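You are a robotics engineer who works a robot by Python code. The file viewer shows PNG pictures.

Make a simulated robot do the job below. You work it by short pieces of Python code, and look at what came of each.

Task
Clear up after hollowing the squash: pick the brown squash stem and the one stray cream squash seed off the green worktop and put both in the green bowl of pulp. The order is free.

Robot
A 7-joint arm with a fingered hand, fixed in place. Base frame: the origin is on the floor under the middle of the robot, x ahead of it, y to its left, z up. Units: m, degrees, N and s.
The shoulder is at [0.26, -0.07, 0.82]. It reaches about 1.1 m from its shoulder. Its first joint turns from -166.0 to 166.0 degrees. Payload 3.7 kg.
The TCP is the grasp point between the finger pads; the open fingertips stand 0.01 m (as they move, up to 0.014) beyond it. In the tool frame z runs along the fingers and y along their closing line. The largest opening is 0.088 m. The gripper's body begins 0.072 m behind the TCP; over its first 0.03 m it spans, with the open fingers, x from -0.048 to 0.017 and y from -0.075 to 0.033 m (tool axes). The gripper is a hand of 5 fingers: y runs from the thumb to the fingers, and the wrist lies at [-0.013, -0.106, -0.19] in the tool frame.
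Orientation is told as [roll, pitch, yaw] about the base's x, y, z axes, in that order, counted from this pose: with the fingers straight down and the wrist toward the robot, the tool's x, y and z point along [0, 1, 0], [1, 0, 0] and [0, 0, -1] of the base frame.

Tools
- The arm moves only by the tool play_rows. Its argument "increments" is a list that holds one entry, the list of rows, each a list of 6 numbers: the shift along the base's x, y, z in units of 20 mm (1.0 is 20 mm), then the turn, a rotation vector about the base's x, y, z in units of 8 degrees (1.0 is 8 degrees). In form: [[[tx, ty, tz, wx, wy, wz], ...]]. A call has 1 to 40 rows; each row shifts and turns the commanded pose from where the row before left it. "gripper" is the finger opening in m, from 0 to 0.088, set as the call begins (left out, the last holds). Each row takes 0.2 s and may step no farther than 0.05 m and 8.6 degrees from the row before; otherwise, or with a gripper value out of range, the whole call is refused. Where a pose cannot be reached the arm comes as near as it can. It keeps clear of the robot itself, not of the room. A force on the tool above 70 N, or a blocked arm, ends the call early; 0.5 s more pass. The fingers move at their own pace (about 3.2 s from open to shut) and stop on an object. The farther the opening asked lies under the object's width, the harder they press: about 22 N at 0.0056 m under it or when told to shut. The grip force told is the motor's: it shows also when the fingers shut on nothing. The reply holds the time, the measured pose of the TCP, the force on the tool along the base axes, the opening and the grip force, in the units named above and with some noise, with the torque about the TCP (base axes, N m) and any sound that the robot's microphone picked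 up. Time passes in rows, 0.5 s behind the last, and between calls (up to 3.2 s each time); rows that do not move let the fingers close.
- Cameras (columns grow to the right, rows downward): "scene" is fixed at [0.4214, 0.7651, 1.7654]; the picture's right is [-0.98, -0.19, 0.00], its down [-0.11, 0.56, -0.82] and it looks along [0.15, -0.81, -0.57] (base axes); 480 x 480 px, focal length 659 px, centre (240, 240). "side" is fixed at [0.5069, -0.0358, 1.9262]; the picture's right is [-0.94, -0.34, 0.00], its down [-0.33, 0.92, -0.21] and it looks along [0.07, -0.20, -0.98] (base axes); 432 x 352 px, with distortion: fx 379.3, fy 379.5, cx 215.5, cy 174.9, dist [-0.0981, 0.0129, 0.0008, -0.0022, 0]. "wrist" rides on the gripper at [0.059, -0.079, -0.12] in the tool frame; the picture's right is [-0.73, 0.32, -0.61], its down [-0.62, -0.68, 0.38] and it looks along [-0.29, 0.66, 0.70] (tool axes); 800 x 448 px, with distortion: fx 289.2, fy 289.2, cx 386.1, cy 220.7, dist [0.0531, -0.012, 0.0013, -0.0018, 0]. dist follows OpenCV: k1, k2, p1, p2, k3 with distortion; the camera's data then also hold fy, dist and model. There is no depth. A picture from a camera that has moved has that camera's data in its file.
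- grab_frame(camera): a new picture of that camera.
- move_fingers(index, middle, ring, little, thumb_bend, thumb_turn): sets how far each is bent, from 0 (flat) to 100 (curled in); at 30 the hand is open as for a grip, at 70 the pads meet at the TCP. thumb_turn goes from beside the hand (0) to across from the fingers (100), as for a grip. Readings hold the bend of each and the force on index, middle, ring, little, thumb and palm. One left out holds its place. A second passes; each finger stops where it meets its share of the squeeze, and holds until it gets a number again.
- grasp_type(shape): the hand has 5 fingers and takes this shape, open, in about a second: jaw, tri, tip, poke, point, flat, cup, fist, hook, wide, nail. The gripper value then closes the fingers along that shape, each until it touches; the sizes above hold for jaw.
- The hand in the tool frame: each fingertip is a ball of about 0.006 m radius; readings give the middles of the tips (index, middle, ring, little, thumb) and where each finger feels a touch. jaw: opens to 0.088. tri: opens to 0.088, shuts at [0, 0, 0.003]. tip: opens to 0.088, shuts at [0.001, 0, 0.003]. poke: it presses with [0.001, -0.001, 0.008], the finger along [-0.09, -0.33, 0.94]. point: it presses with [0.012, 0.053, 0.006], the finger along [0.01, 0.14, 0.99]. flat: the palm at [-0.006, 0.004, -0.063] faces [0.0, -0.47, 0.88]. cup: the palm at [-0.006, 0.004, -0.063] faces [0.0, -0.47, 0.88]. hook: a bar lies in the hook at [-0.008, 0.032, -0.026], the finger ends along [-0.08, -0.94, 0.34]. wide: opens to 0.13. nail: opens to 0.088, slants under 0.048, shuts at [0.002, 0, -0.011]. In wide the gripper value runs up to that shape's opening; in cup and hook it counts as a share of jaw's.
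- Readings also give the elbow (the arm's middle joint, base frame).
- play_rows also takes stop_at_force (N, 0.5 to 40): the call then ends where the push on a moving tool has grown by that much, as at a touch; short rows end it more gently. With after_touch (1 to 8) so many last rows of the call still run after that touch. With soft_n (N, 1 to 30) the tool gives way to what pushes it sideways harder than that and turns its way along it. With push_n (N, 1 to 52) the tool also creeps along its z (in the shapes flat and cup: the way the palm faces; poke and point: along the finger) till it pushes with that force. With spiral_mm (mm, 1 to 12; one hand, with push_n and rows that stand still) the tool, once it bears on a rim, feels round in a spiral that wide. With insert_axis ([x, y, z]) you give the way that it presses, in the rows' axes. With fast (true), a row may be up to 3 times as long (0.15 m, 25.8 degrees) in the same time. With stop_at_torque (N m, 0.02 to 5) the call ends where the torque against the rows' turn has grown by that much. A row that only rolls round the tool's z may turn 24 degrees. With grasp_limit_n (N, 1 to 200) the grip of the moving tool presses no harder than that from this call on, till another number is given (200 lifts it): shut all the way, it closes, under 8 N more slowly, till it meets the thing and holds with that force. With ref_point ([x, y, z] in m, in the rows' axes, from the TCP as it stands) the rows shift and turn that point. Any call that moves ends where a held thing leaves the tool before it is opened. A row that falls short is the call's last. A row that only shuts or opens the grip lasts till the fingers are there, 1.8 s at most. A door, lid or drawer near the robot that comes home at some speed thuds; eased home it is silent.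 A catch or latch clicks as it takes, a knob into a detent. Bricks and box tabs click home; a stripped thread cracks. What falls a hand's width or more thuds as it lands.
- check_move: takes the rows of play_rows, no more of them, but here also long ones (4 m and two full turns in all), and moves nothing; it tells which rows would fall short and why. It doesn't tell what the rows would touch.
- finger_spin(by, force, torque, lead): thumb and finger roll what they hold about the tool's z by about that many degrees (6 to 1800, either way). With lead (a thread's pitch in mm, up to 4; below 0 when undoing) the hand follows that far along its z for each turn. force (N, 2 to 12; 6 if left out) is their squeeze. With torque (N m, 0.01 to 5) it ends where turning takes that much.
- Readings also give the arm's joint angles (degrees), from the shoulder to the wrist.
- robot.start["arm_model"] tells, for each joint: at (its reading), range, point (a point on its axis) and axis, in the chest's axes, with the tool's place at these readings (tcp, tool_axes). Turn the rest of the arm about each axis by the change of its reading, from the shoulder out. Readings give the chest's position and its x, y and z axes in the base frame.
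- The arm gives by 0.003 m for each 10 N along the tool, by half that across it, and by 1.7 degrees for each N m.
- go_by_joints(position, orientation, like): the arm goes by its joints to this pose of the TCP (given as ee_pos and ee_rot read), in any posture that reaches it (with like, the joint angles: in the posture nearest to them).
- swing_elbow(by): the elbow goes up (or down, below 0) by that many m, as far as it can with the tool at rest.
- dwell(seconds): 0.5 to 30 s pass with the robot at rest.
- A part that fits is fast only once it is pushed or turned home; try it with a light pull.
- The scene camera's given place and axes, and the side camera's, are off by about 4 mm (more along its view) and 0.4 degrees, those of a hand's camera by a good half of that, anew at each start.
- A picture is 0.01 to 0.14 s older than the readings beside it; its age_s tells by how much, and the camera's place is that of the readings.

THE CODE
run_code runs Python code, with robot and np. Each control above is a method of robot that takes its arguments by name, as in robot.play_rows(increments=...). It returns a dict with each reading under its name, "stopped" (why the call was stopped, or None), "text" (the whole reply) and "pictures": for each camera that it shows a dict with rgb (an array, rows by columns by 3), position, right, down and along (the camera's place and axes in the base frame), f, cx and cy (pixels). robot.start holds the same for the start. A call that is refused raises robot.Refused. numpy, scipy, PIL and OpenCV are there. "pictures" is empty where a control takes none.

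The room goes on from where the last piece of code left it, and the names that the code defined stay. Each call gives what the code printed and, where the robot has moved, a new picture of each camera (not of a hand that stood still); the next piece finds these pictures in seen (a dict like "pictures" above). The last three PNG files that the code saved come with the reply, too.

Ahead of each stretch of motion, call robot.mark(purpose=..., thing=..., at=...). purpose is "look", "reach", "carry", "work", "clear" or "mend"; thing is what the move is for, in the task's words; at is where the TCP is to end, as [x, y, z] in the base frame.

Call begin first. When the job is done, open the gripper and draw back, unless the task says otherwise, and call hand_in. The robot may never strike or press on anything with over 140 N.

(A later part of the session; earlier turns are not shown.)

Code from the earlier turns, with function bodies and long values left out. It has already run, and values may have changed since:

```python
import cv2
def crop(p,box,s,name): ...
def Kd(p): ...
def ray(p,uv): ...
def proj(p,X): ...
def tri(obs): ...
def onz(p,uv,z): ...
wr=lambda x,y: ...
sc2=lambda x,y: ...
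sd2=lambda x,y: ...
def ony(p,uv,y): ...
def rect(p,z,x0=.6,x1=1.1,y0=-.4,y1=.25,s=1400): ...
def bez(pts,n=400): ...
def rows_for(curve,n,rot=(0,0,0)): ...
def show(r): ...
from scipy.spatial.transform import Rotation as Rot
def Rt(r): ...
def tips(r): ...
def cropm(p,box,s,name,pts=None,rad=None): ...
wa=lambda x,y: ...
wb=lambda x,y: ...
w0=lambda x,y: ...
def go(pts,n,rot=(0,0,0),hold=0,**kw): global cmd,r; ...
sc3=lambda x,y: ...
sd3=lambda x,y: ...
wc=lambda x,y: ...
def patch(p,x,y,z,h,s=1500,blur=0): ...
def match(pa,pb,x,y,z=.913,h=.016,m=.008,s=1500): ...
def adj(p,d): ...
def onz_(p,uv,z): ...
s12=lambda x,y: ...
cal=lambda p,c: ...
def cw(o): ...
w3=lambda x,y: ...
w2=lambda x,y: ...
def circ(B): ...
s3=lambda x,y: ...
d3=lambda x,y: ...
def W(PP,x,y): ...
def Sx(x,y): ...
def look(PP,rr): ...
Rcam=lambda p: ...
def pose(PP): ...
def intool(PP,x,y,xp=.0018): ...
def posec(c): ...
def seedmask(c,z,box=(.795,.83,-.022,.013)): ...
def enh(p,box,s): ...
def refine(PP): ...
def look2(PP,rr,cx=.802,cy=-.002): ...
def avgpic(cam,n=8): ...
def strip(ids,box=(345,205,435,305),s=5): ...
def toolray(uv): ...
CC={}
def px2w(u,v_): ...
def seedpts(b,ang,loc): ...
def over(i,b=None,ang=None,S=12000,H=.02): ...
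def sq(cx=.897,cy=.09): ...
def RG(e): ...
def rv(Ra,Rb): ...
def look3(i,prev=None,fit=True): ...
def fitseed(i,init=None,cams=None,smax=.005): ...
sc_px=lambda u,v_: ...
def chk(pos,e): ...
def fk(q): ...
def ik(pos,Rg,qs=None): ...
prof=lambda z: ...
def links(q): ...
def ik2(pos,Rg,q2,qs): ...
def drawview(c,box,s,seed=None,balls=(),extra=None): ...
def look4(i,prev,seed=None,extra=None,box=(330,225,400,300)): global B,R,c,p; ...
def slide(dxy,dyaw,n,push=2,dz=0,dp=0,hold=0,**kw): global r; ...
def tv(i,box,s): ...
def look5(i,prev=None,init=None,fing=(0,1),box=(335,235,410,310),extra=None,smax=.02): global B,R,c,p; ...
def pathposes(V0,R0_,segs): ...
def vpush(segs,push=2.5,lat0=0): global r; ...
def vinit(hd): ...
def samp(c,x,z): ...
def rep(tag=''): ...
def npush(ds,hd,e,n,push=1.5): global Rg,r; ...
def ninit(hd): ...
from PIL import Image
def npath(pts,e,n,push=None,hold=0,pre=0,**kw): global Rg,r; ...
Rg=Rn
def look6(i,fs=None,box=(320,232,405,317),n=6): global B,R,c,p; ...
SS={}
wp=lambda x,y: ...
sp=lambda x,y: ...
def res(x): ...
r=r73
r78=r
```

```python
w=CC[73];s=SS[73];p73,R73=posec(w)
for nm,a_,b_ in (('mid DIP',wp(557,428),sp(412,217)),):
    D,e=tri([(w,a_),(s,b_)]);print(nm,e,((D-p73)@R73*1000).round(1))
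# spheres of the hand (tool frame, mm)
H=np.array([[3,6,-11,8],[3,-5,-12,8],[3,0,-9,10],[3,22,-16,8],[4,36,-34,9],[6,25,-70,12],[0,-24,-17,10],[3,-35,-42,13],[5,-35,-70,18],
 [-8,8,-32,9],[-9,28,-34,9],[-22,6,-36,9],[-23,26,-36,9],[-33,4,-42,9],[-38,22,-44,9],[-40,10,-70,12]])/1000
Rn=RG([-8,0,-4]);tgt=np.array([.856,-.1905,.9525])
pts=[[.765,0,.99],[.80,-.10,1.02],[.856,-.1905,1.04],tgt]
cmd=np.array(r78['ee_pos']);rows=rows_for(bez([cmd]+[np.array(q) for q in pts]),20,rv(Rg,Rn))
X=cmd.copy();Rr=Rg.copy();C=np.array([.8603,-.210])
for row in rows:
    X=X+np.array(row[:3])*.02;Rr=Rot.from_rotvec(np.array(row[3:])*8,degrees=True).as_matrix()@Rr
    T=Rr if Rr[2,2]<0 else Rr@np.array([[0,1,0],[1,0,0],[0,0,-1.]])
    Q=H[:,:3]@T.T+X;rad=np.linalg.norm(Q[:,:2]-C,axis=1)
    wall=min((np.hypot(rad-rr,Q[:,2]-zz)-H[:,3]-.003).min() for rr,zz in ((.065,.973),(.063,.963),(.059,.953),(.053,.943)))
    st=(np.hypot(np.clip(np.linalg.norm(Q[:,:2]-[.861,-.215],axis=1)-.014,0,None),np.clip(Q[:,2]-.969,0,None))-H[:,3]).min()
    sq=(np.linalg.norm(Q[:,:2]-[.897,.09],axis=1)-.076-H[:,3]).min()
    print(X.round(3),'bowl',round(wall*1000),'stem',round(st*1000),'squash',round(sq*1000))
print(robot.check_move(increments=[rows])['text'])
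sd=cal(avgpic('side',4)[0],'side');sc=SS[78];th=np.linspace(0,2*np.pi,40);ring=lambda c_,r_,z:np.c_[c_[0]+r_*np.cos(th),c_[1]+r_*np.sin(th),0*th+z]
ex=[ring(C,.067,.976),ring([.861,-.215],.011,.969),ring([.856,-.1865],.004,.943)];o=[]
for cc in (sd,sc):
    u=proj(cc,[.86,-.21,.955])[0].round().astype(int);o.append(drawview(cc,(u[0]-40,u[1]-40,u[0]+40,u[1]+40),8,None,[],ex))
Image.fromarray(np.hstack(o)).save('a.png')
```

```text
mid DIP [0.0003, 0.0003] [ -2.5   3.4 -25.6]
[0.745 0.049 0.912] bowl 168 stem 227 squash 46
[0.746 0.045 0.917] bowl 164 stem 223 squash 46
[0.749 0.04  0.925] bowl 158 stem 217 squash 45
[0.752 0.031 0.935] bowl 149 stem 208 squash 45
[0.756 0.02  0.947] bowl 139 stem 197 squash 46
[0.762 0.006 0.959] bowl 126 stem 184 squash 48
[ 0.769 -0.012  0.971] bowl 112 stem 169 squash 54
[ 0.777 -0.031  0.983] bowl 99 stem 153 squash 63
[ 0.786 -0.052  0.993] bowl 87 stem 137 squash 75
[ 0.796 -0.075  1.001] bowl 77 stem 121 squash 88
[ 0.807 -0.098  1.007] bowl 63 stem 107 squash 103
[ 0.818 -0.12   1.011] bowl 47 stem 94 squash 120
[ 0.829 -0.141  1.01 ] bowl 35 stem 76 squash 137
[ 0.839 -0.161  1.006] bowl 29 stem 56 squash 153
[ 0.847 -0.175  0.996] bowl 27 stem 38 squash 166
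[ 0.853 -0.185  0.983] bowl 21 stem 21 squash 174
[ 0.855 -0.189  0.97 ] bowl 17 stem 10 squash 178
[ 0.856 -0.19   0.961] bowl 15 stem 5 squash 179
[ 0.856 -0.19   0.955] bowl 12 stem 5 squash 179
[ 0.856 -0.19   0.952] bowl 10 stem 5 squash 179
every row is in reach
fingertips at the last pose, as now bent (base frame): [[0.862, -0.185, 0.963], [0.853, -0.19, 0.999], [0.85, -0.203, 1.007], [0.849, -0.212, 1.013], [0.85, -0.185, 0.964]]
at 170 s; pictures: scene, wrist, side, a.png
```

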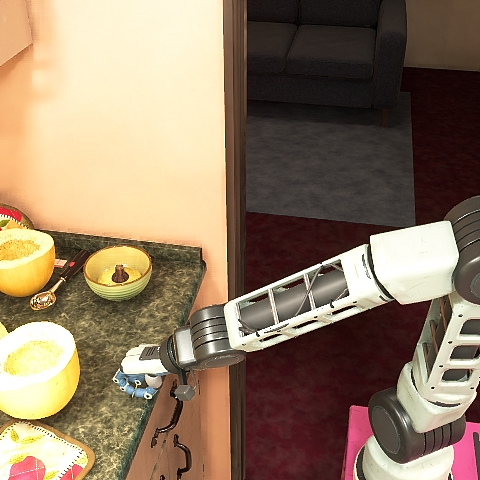

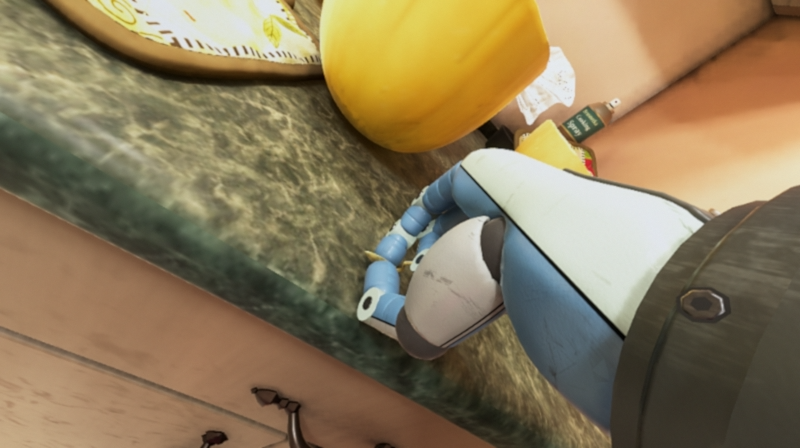

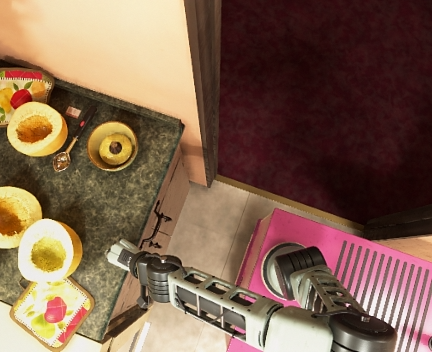

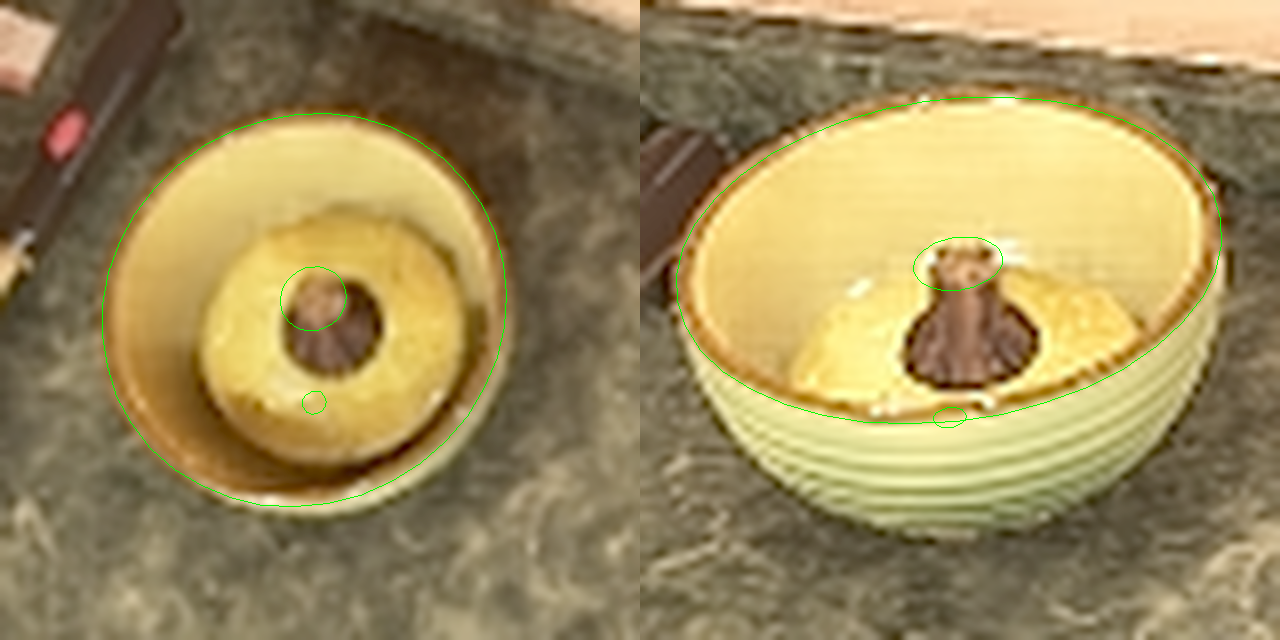

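```python
robot.mark(purpose='carry',thing='squash seed',at=tgt.tolist())
cmd=np.array(r78['ee_pos']);go([np.array(q) for q in pts],18,rot=rv(Rg,Rn));Rg=Rn;r79=r
```

```text
t: 174.0
ee_pos: [0.858, -0.1915, 0.9514]
ee_rot: [-8.0, 0.0, -3.8]
ft_force: [-1.0, 0.7, 0.6]
ft_torque: [0.03, 0.02, 0.02]
width: 0.0007
finger_force: 4.0
shape: nail
bend: [75.0, 98.0, 100.0, 100.0, 54.0, 100.0]
finger forces: [2.1, 0.0, 0.0, 0.0, 2.0, 0.1]
fingertips: [[0.0033, 0.0063, -0.0109], [-0.0067, -0.0026, -0.0459], [-0.0213, -0.0062, -0.0522], [-0.0309, -0.0064, -0.0576], [0.0027, -0.0054, -0.0117]]
touch: [[0.0028, 0.0012, -0.0111], -, -, -, [0.0021, -0.0008, -0.0107]]
joint angles: [33.0, 8.8, 24.2, 106.4, -12.8, 28.3, 0.1]
elbow: [0.3611, -0.1175, 1.2736]
joints allow a turn about the tool's z of: [180.0, -160.0]
chest position: [0.2617, 0.0004, 0.819]
chest axes: [[1.0, 0.0, -0.001], [0.0, 1.0, 0.0005], [0.001, -0.0005, 1.0]]
at 174 s; pictures: scene, wrist, side
```

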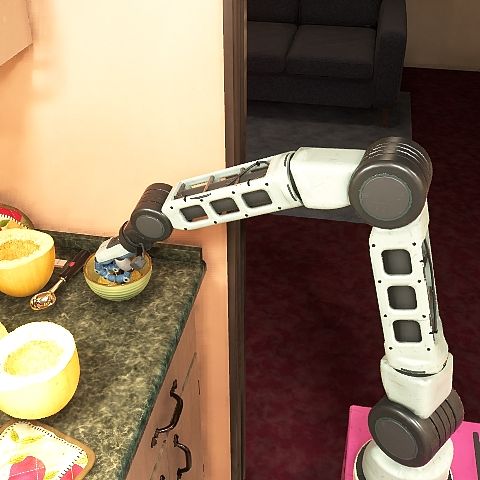

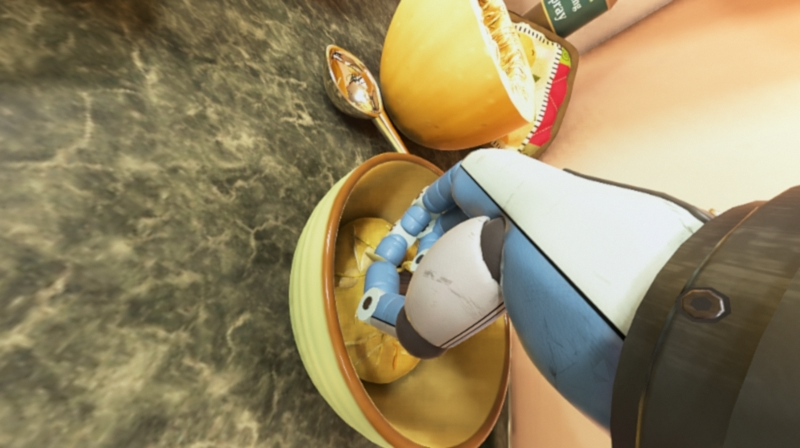

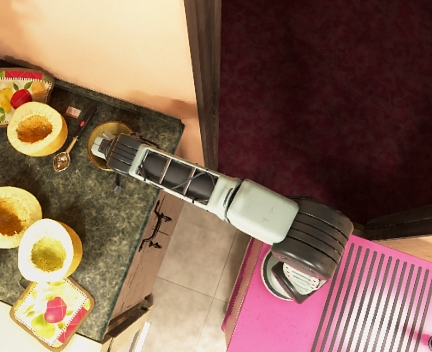

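```python
P79=dict(seen)
robot.mark(purpose='clear',thing='squash seed',at=[0.76,-0.08,1.08])
r=robot.play_rows(increments=[[[0]*6]*2],gripper=.014,grasp_limit_n=200);r80=r
ff=r.get('finger forces',r.get('finger_forces'));print(r['t'],r['stopped'],r['width'],ff, [l for l in r['text'].split('\n') if 'sound' in l.lower()])
g=robot.grab_frame(camera='wrist')['pictures']['wrist']
Image.fromarray(np.hstack([enh(P79['wrist'],(320,205,440,345),6),enh(g,(320,205,440,345),6)])).save('a.png')
```

```text
175.7 None 0.0139 [0.1, 0.0, 0.0, 0.1, 0.1, 0.1] []
at 176 s; pictures: scene, wrist, side, a.png
```

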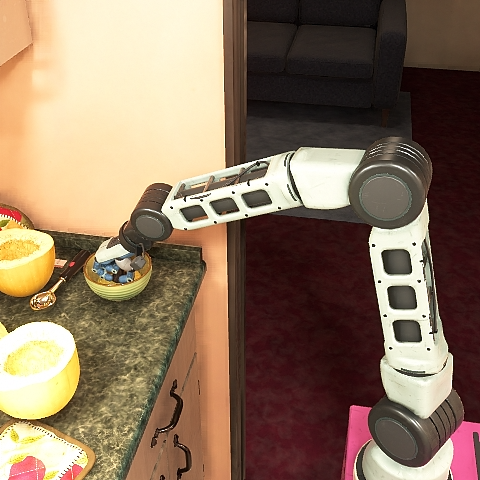

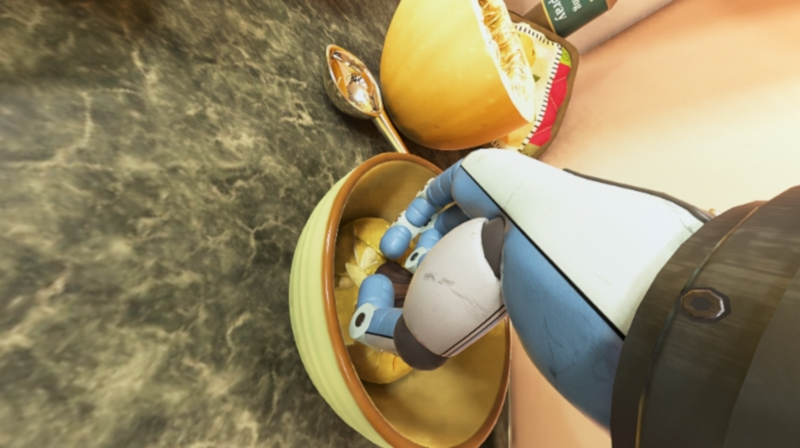

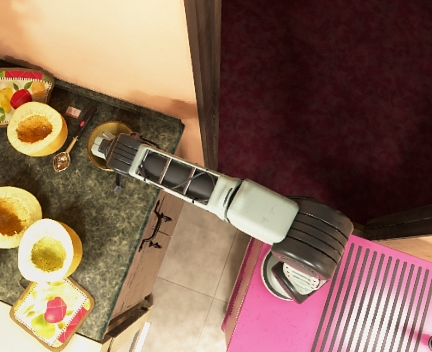

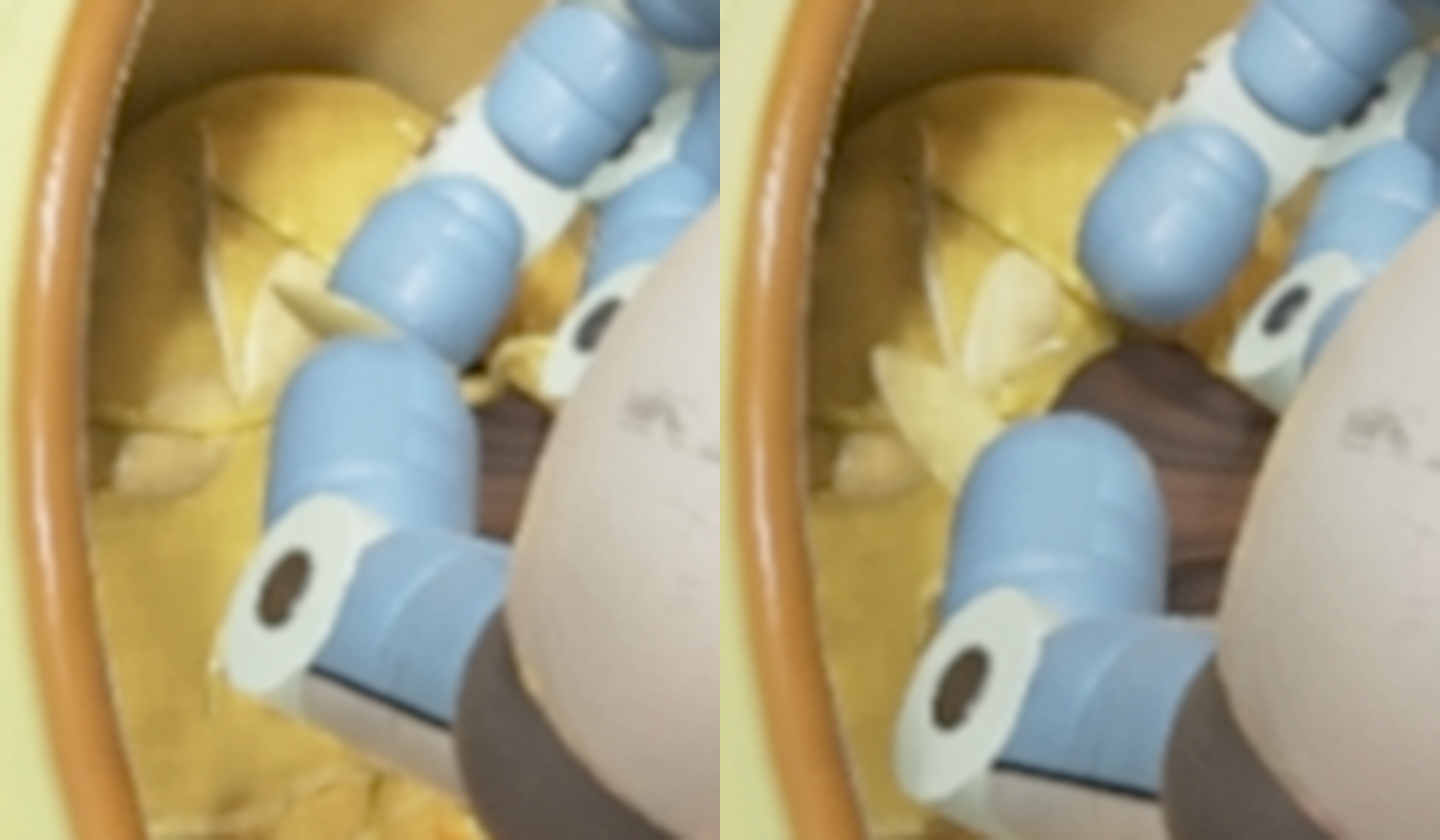

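```python
go([cmd+[0,.003,.045]],5)
Rn=RG([0,0,0]);go([cmd+[0,.005,.05],np.array([.76,-.08,1.08])],14,rot=rv(Rg,Rn),gripper=.088);Rg=Rn;r81=r
```

```text
t: 177.1
ee_pos: [0.8571, -0.1845, 0.9977]
ee_rot: [-8.0, 0.0, -3.8]
ft_force: [0.1, -0.7, 0.5]
ft_torque: [-0.03, 0.02, -0.02]
width: 0.014
finger_force: 0.1
shape: nail
bend: [72.0, 93.0, 95.0, 96.0, 50.0, 100.0]
finger forces: [0.0, 0.1, 0.1, 0.0, 0.0, 0.1]
fingertips: [[0.0018, 0.0133, -0.0096], [-0.0069, -0.0033, -0.039], [-0.0207, -0.005, -0.0467], [-0.0309, -0.0075, -0.0519], [0.0018, -0.0135, -0.0124]]
joint angles: [33.3, 7.1, 24.7, 101.8, -10.2, 34.4, -2.2]
elbow: [0.347, -0.1107, 1.2767]
joints allow a turn about the tool's z of: [150.0, -140.0]
chest position: [0.2617, 0.0004, 0.819]
chest axes: [[1.0, 0.0, -0.001], [0.0, 1.0, 0.0005], [0.001, -0.0005, 1.0]]
t: 180.2
ee_pos: [0.7609, -0.0786, 1.0806]
ee_rot: [0.0, 0.3, 0.4]
ft_force: [-1.1, 0.0, 0.3]
ft_torque: [-0.02, -0.01, -0.05]
width: 0.0798
finger_force: 0.1
shape: nail
bend: [31.0, 93.0, 95.0, 96.0, 36.0, 98.0]
finger forces: [0.0, 0.0, 0.0, 0.1, 0.1, 0.0]
fingertips: [[-0.0005, 0.0478, 0.0021], [-0.0069, -0.0033, -0.039], [-0.0207, -0.005, -0.0467], [-0.0309, -0.0075, -0.0519], [-0.0002, -0.0497, 0.0007]]
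joint angles: [35.7, -8.8, 28.2, 105.8, 11.4, 45.9, -12.1]
elbow: [0.2435, -0.0334, 1.2858]
joints allow a turn about the tool's z of: [120.0, -140.0]
chest position: [0.2615, 0.0006, 0.819]
chest axes: [[1.0, 0.0, -0.0009], [0.0, 1.0, 0.0003], [0.0009, -0.0003, 1.0]]
at 180 s; pictures: scene, wrist, side
```

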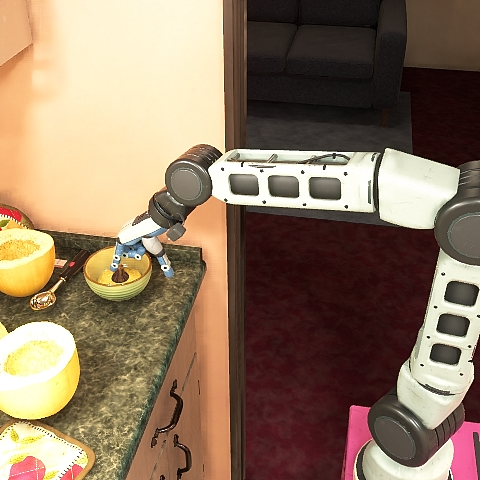

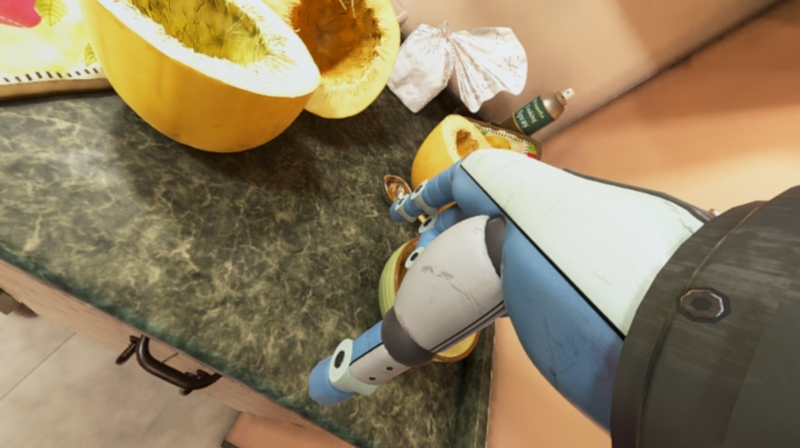

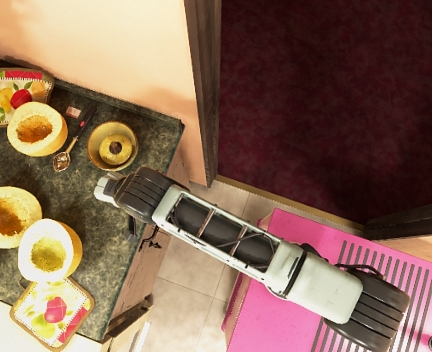

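```python
sd=cal(avgpic('side',6)[0],'side');sc=cal(avgpic('scene',6)[0],'scene');wr=avgpic('wrist',4)[0];o=[]
for cc in (sd,sc):
    u=proj(cc,[.86,-.21,.955])[0].round().astype(int);a=np.asarray(cc['rgb']).astype(np.uint8)[u[1]-40:u[1]+40,u[0]-40:u[0]+40];o.append(cv2.resize(a,None,fx=8,fy=8,interpolation=cv2.INTER_LANCZOS4))
Image.fromarray(np.hstack(o)).save('a.png')
S0=robot.start['pictures']
Image.fromarray(cv2.resize(np.hstack([np.asarray(S0['scene']['rgb'])[190:,:260],np.asarray(sc['rgb']).astype(np.uint8)[190:,:260]]).astype(np.uint8),None,fx=3,fy=3,interpolation=cv2.INTER_CUBIC)).save('b.png')
Image.fromarray(cv2.resize(np.hstack([np.asarray(S0['side']['rgb'])[50:,:220],np.asarray(sd['rgb']).astype(np.uint8)[50:,:220]]).astype(np.uint8),None,fx=3,fy=3,interpolation=cv2.INTER_CUBIC)).save('c.png')
```

```text
at 186 s; pictures: a.png, b.png, c.png
```

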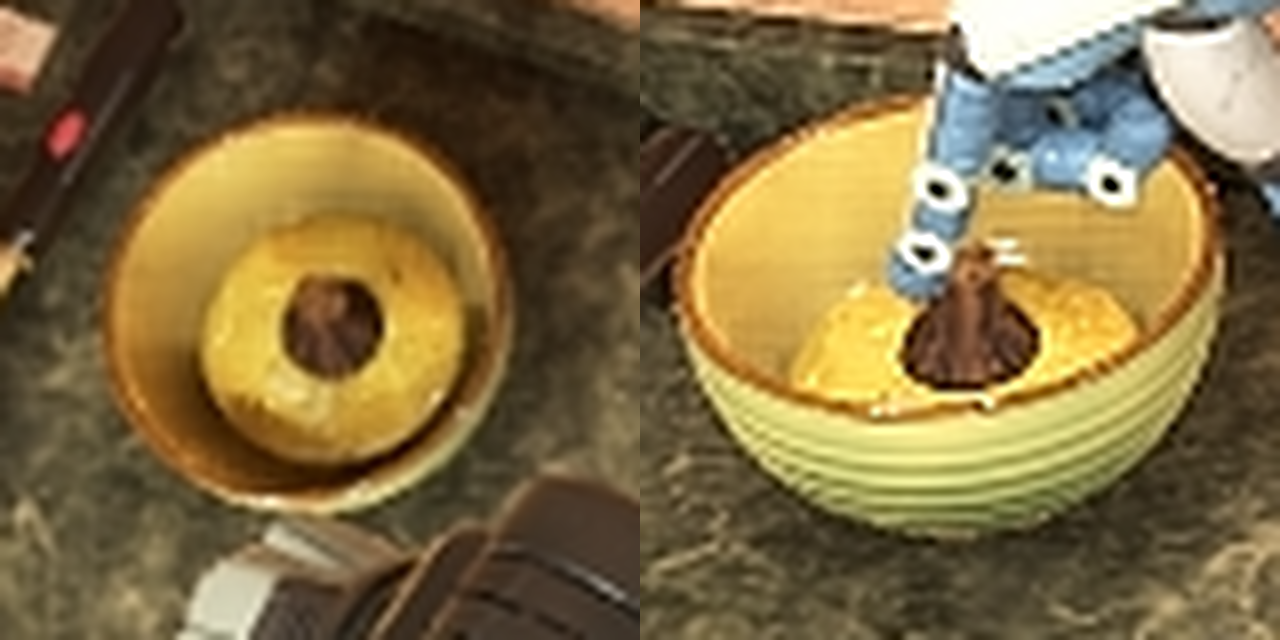

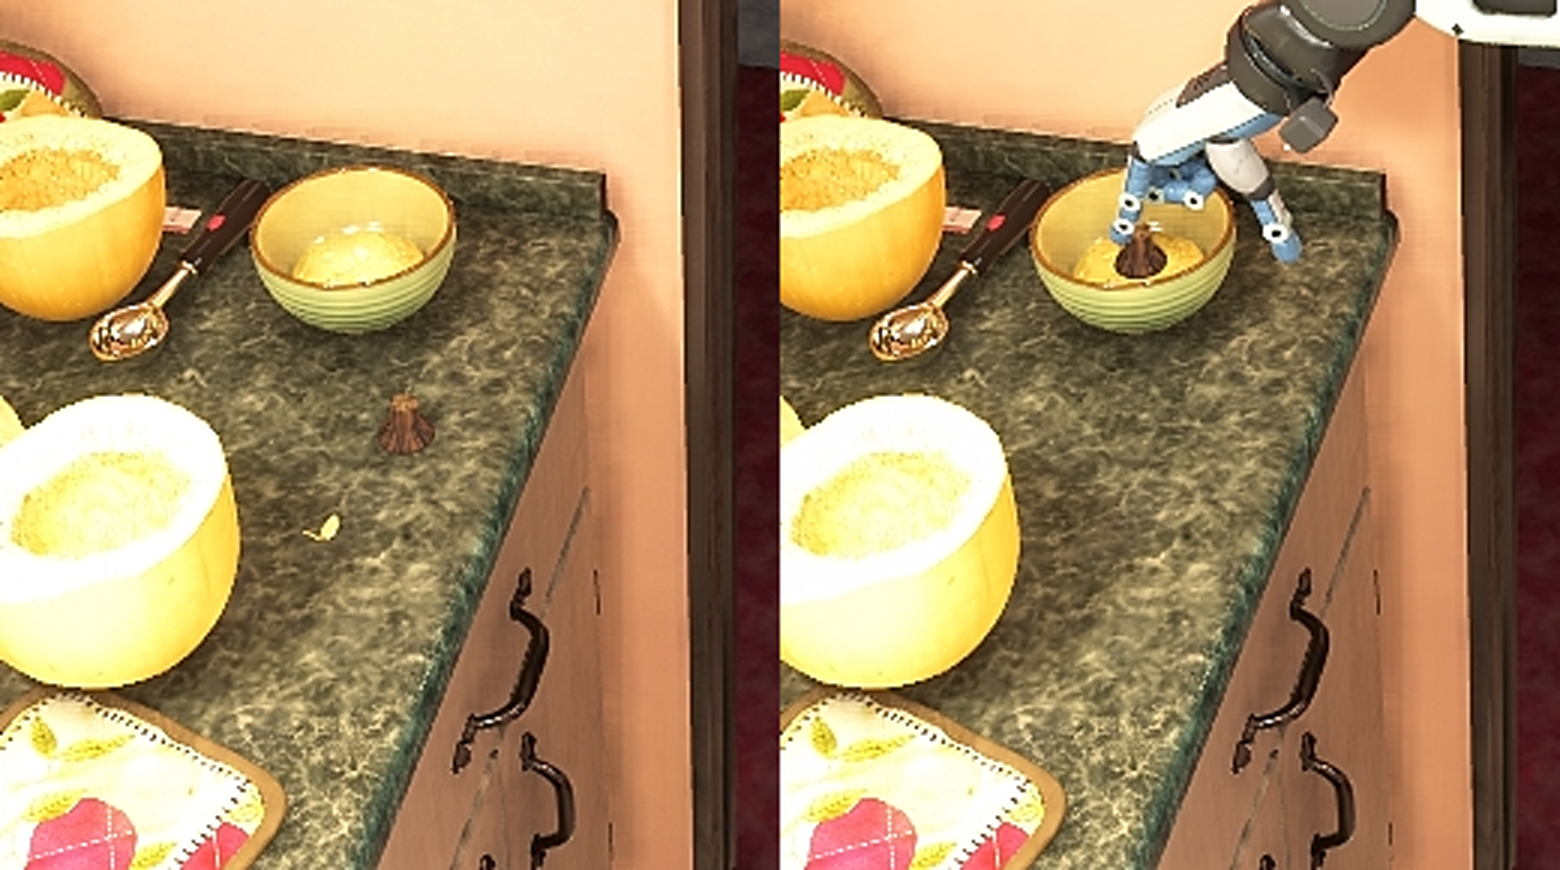

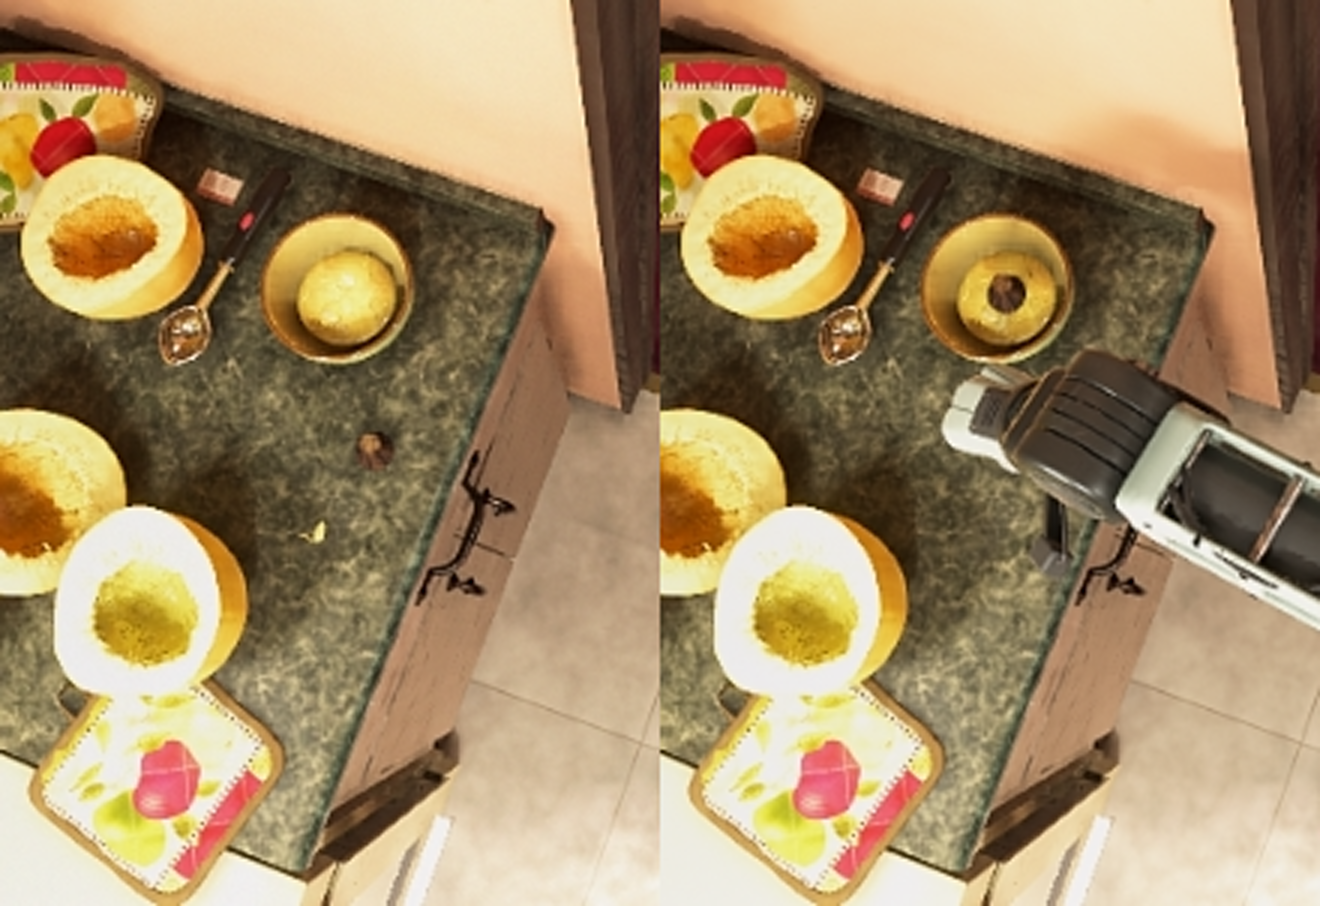

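Request:
hand_in()

```text
Handed in.
```

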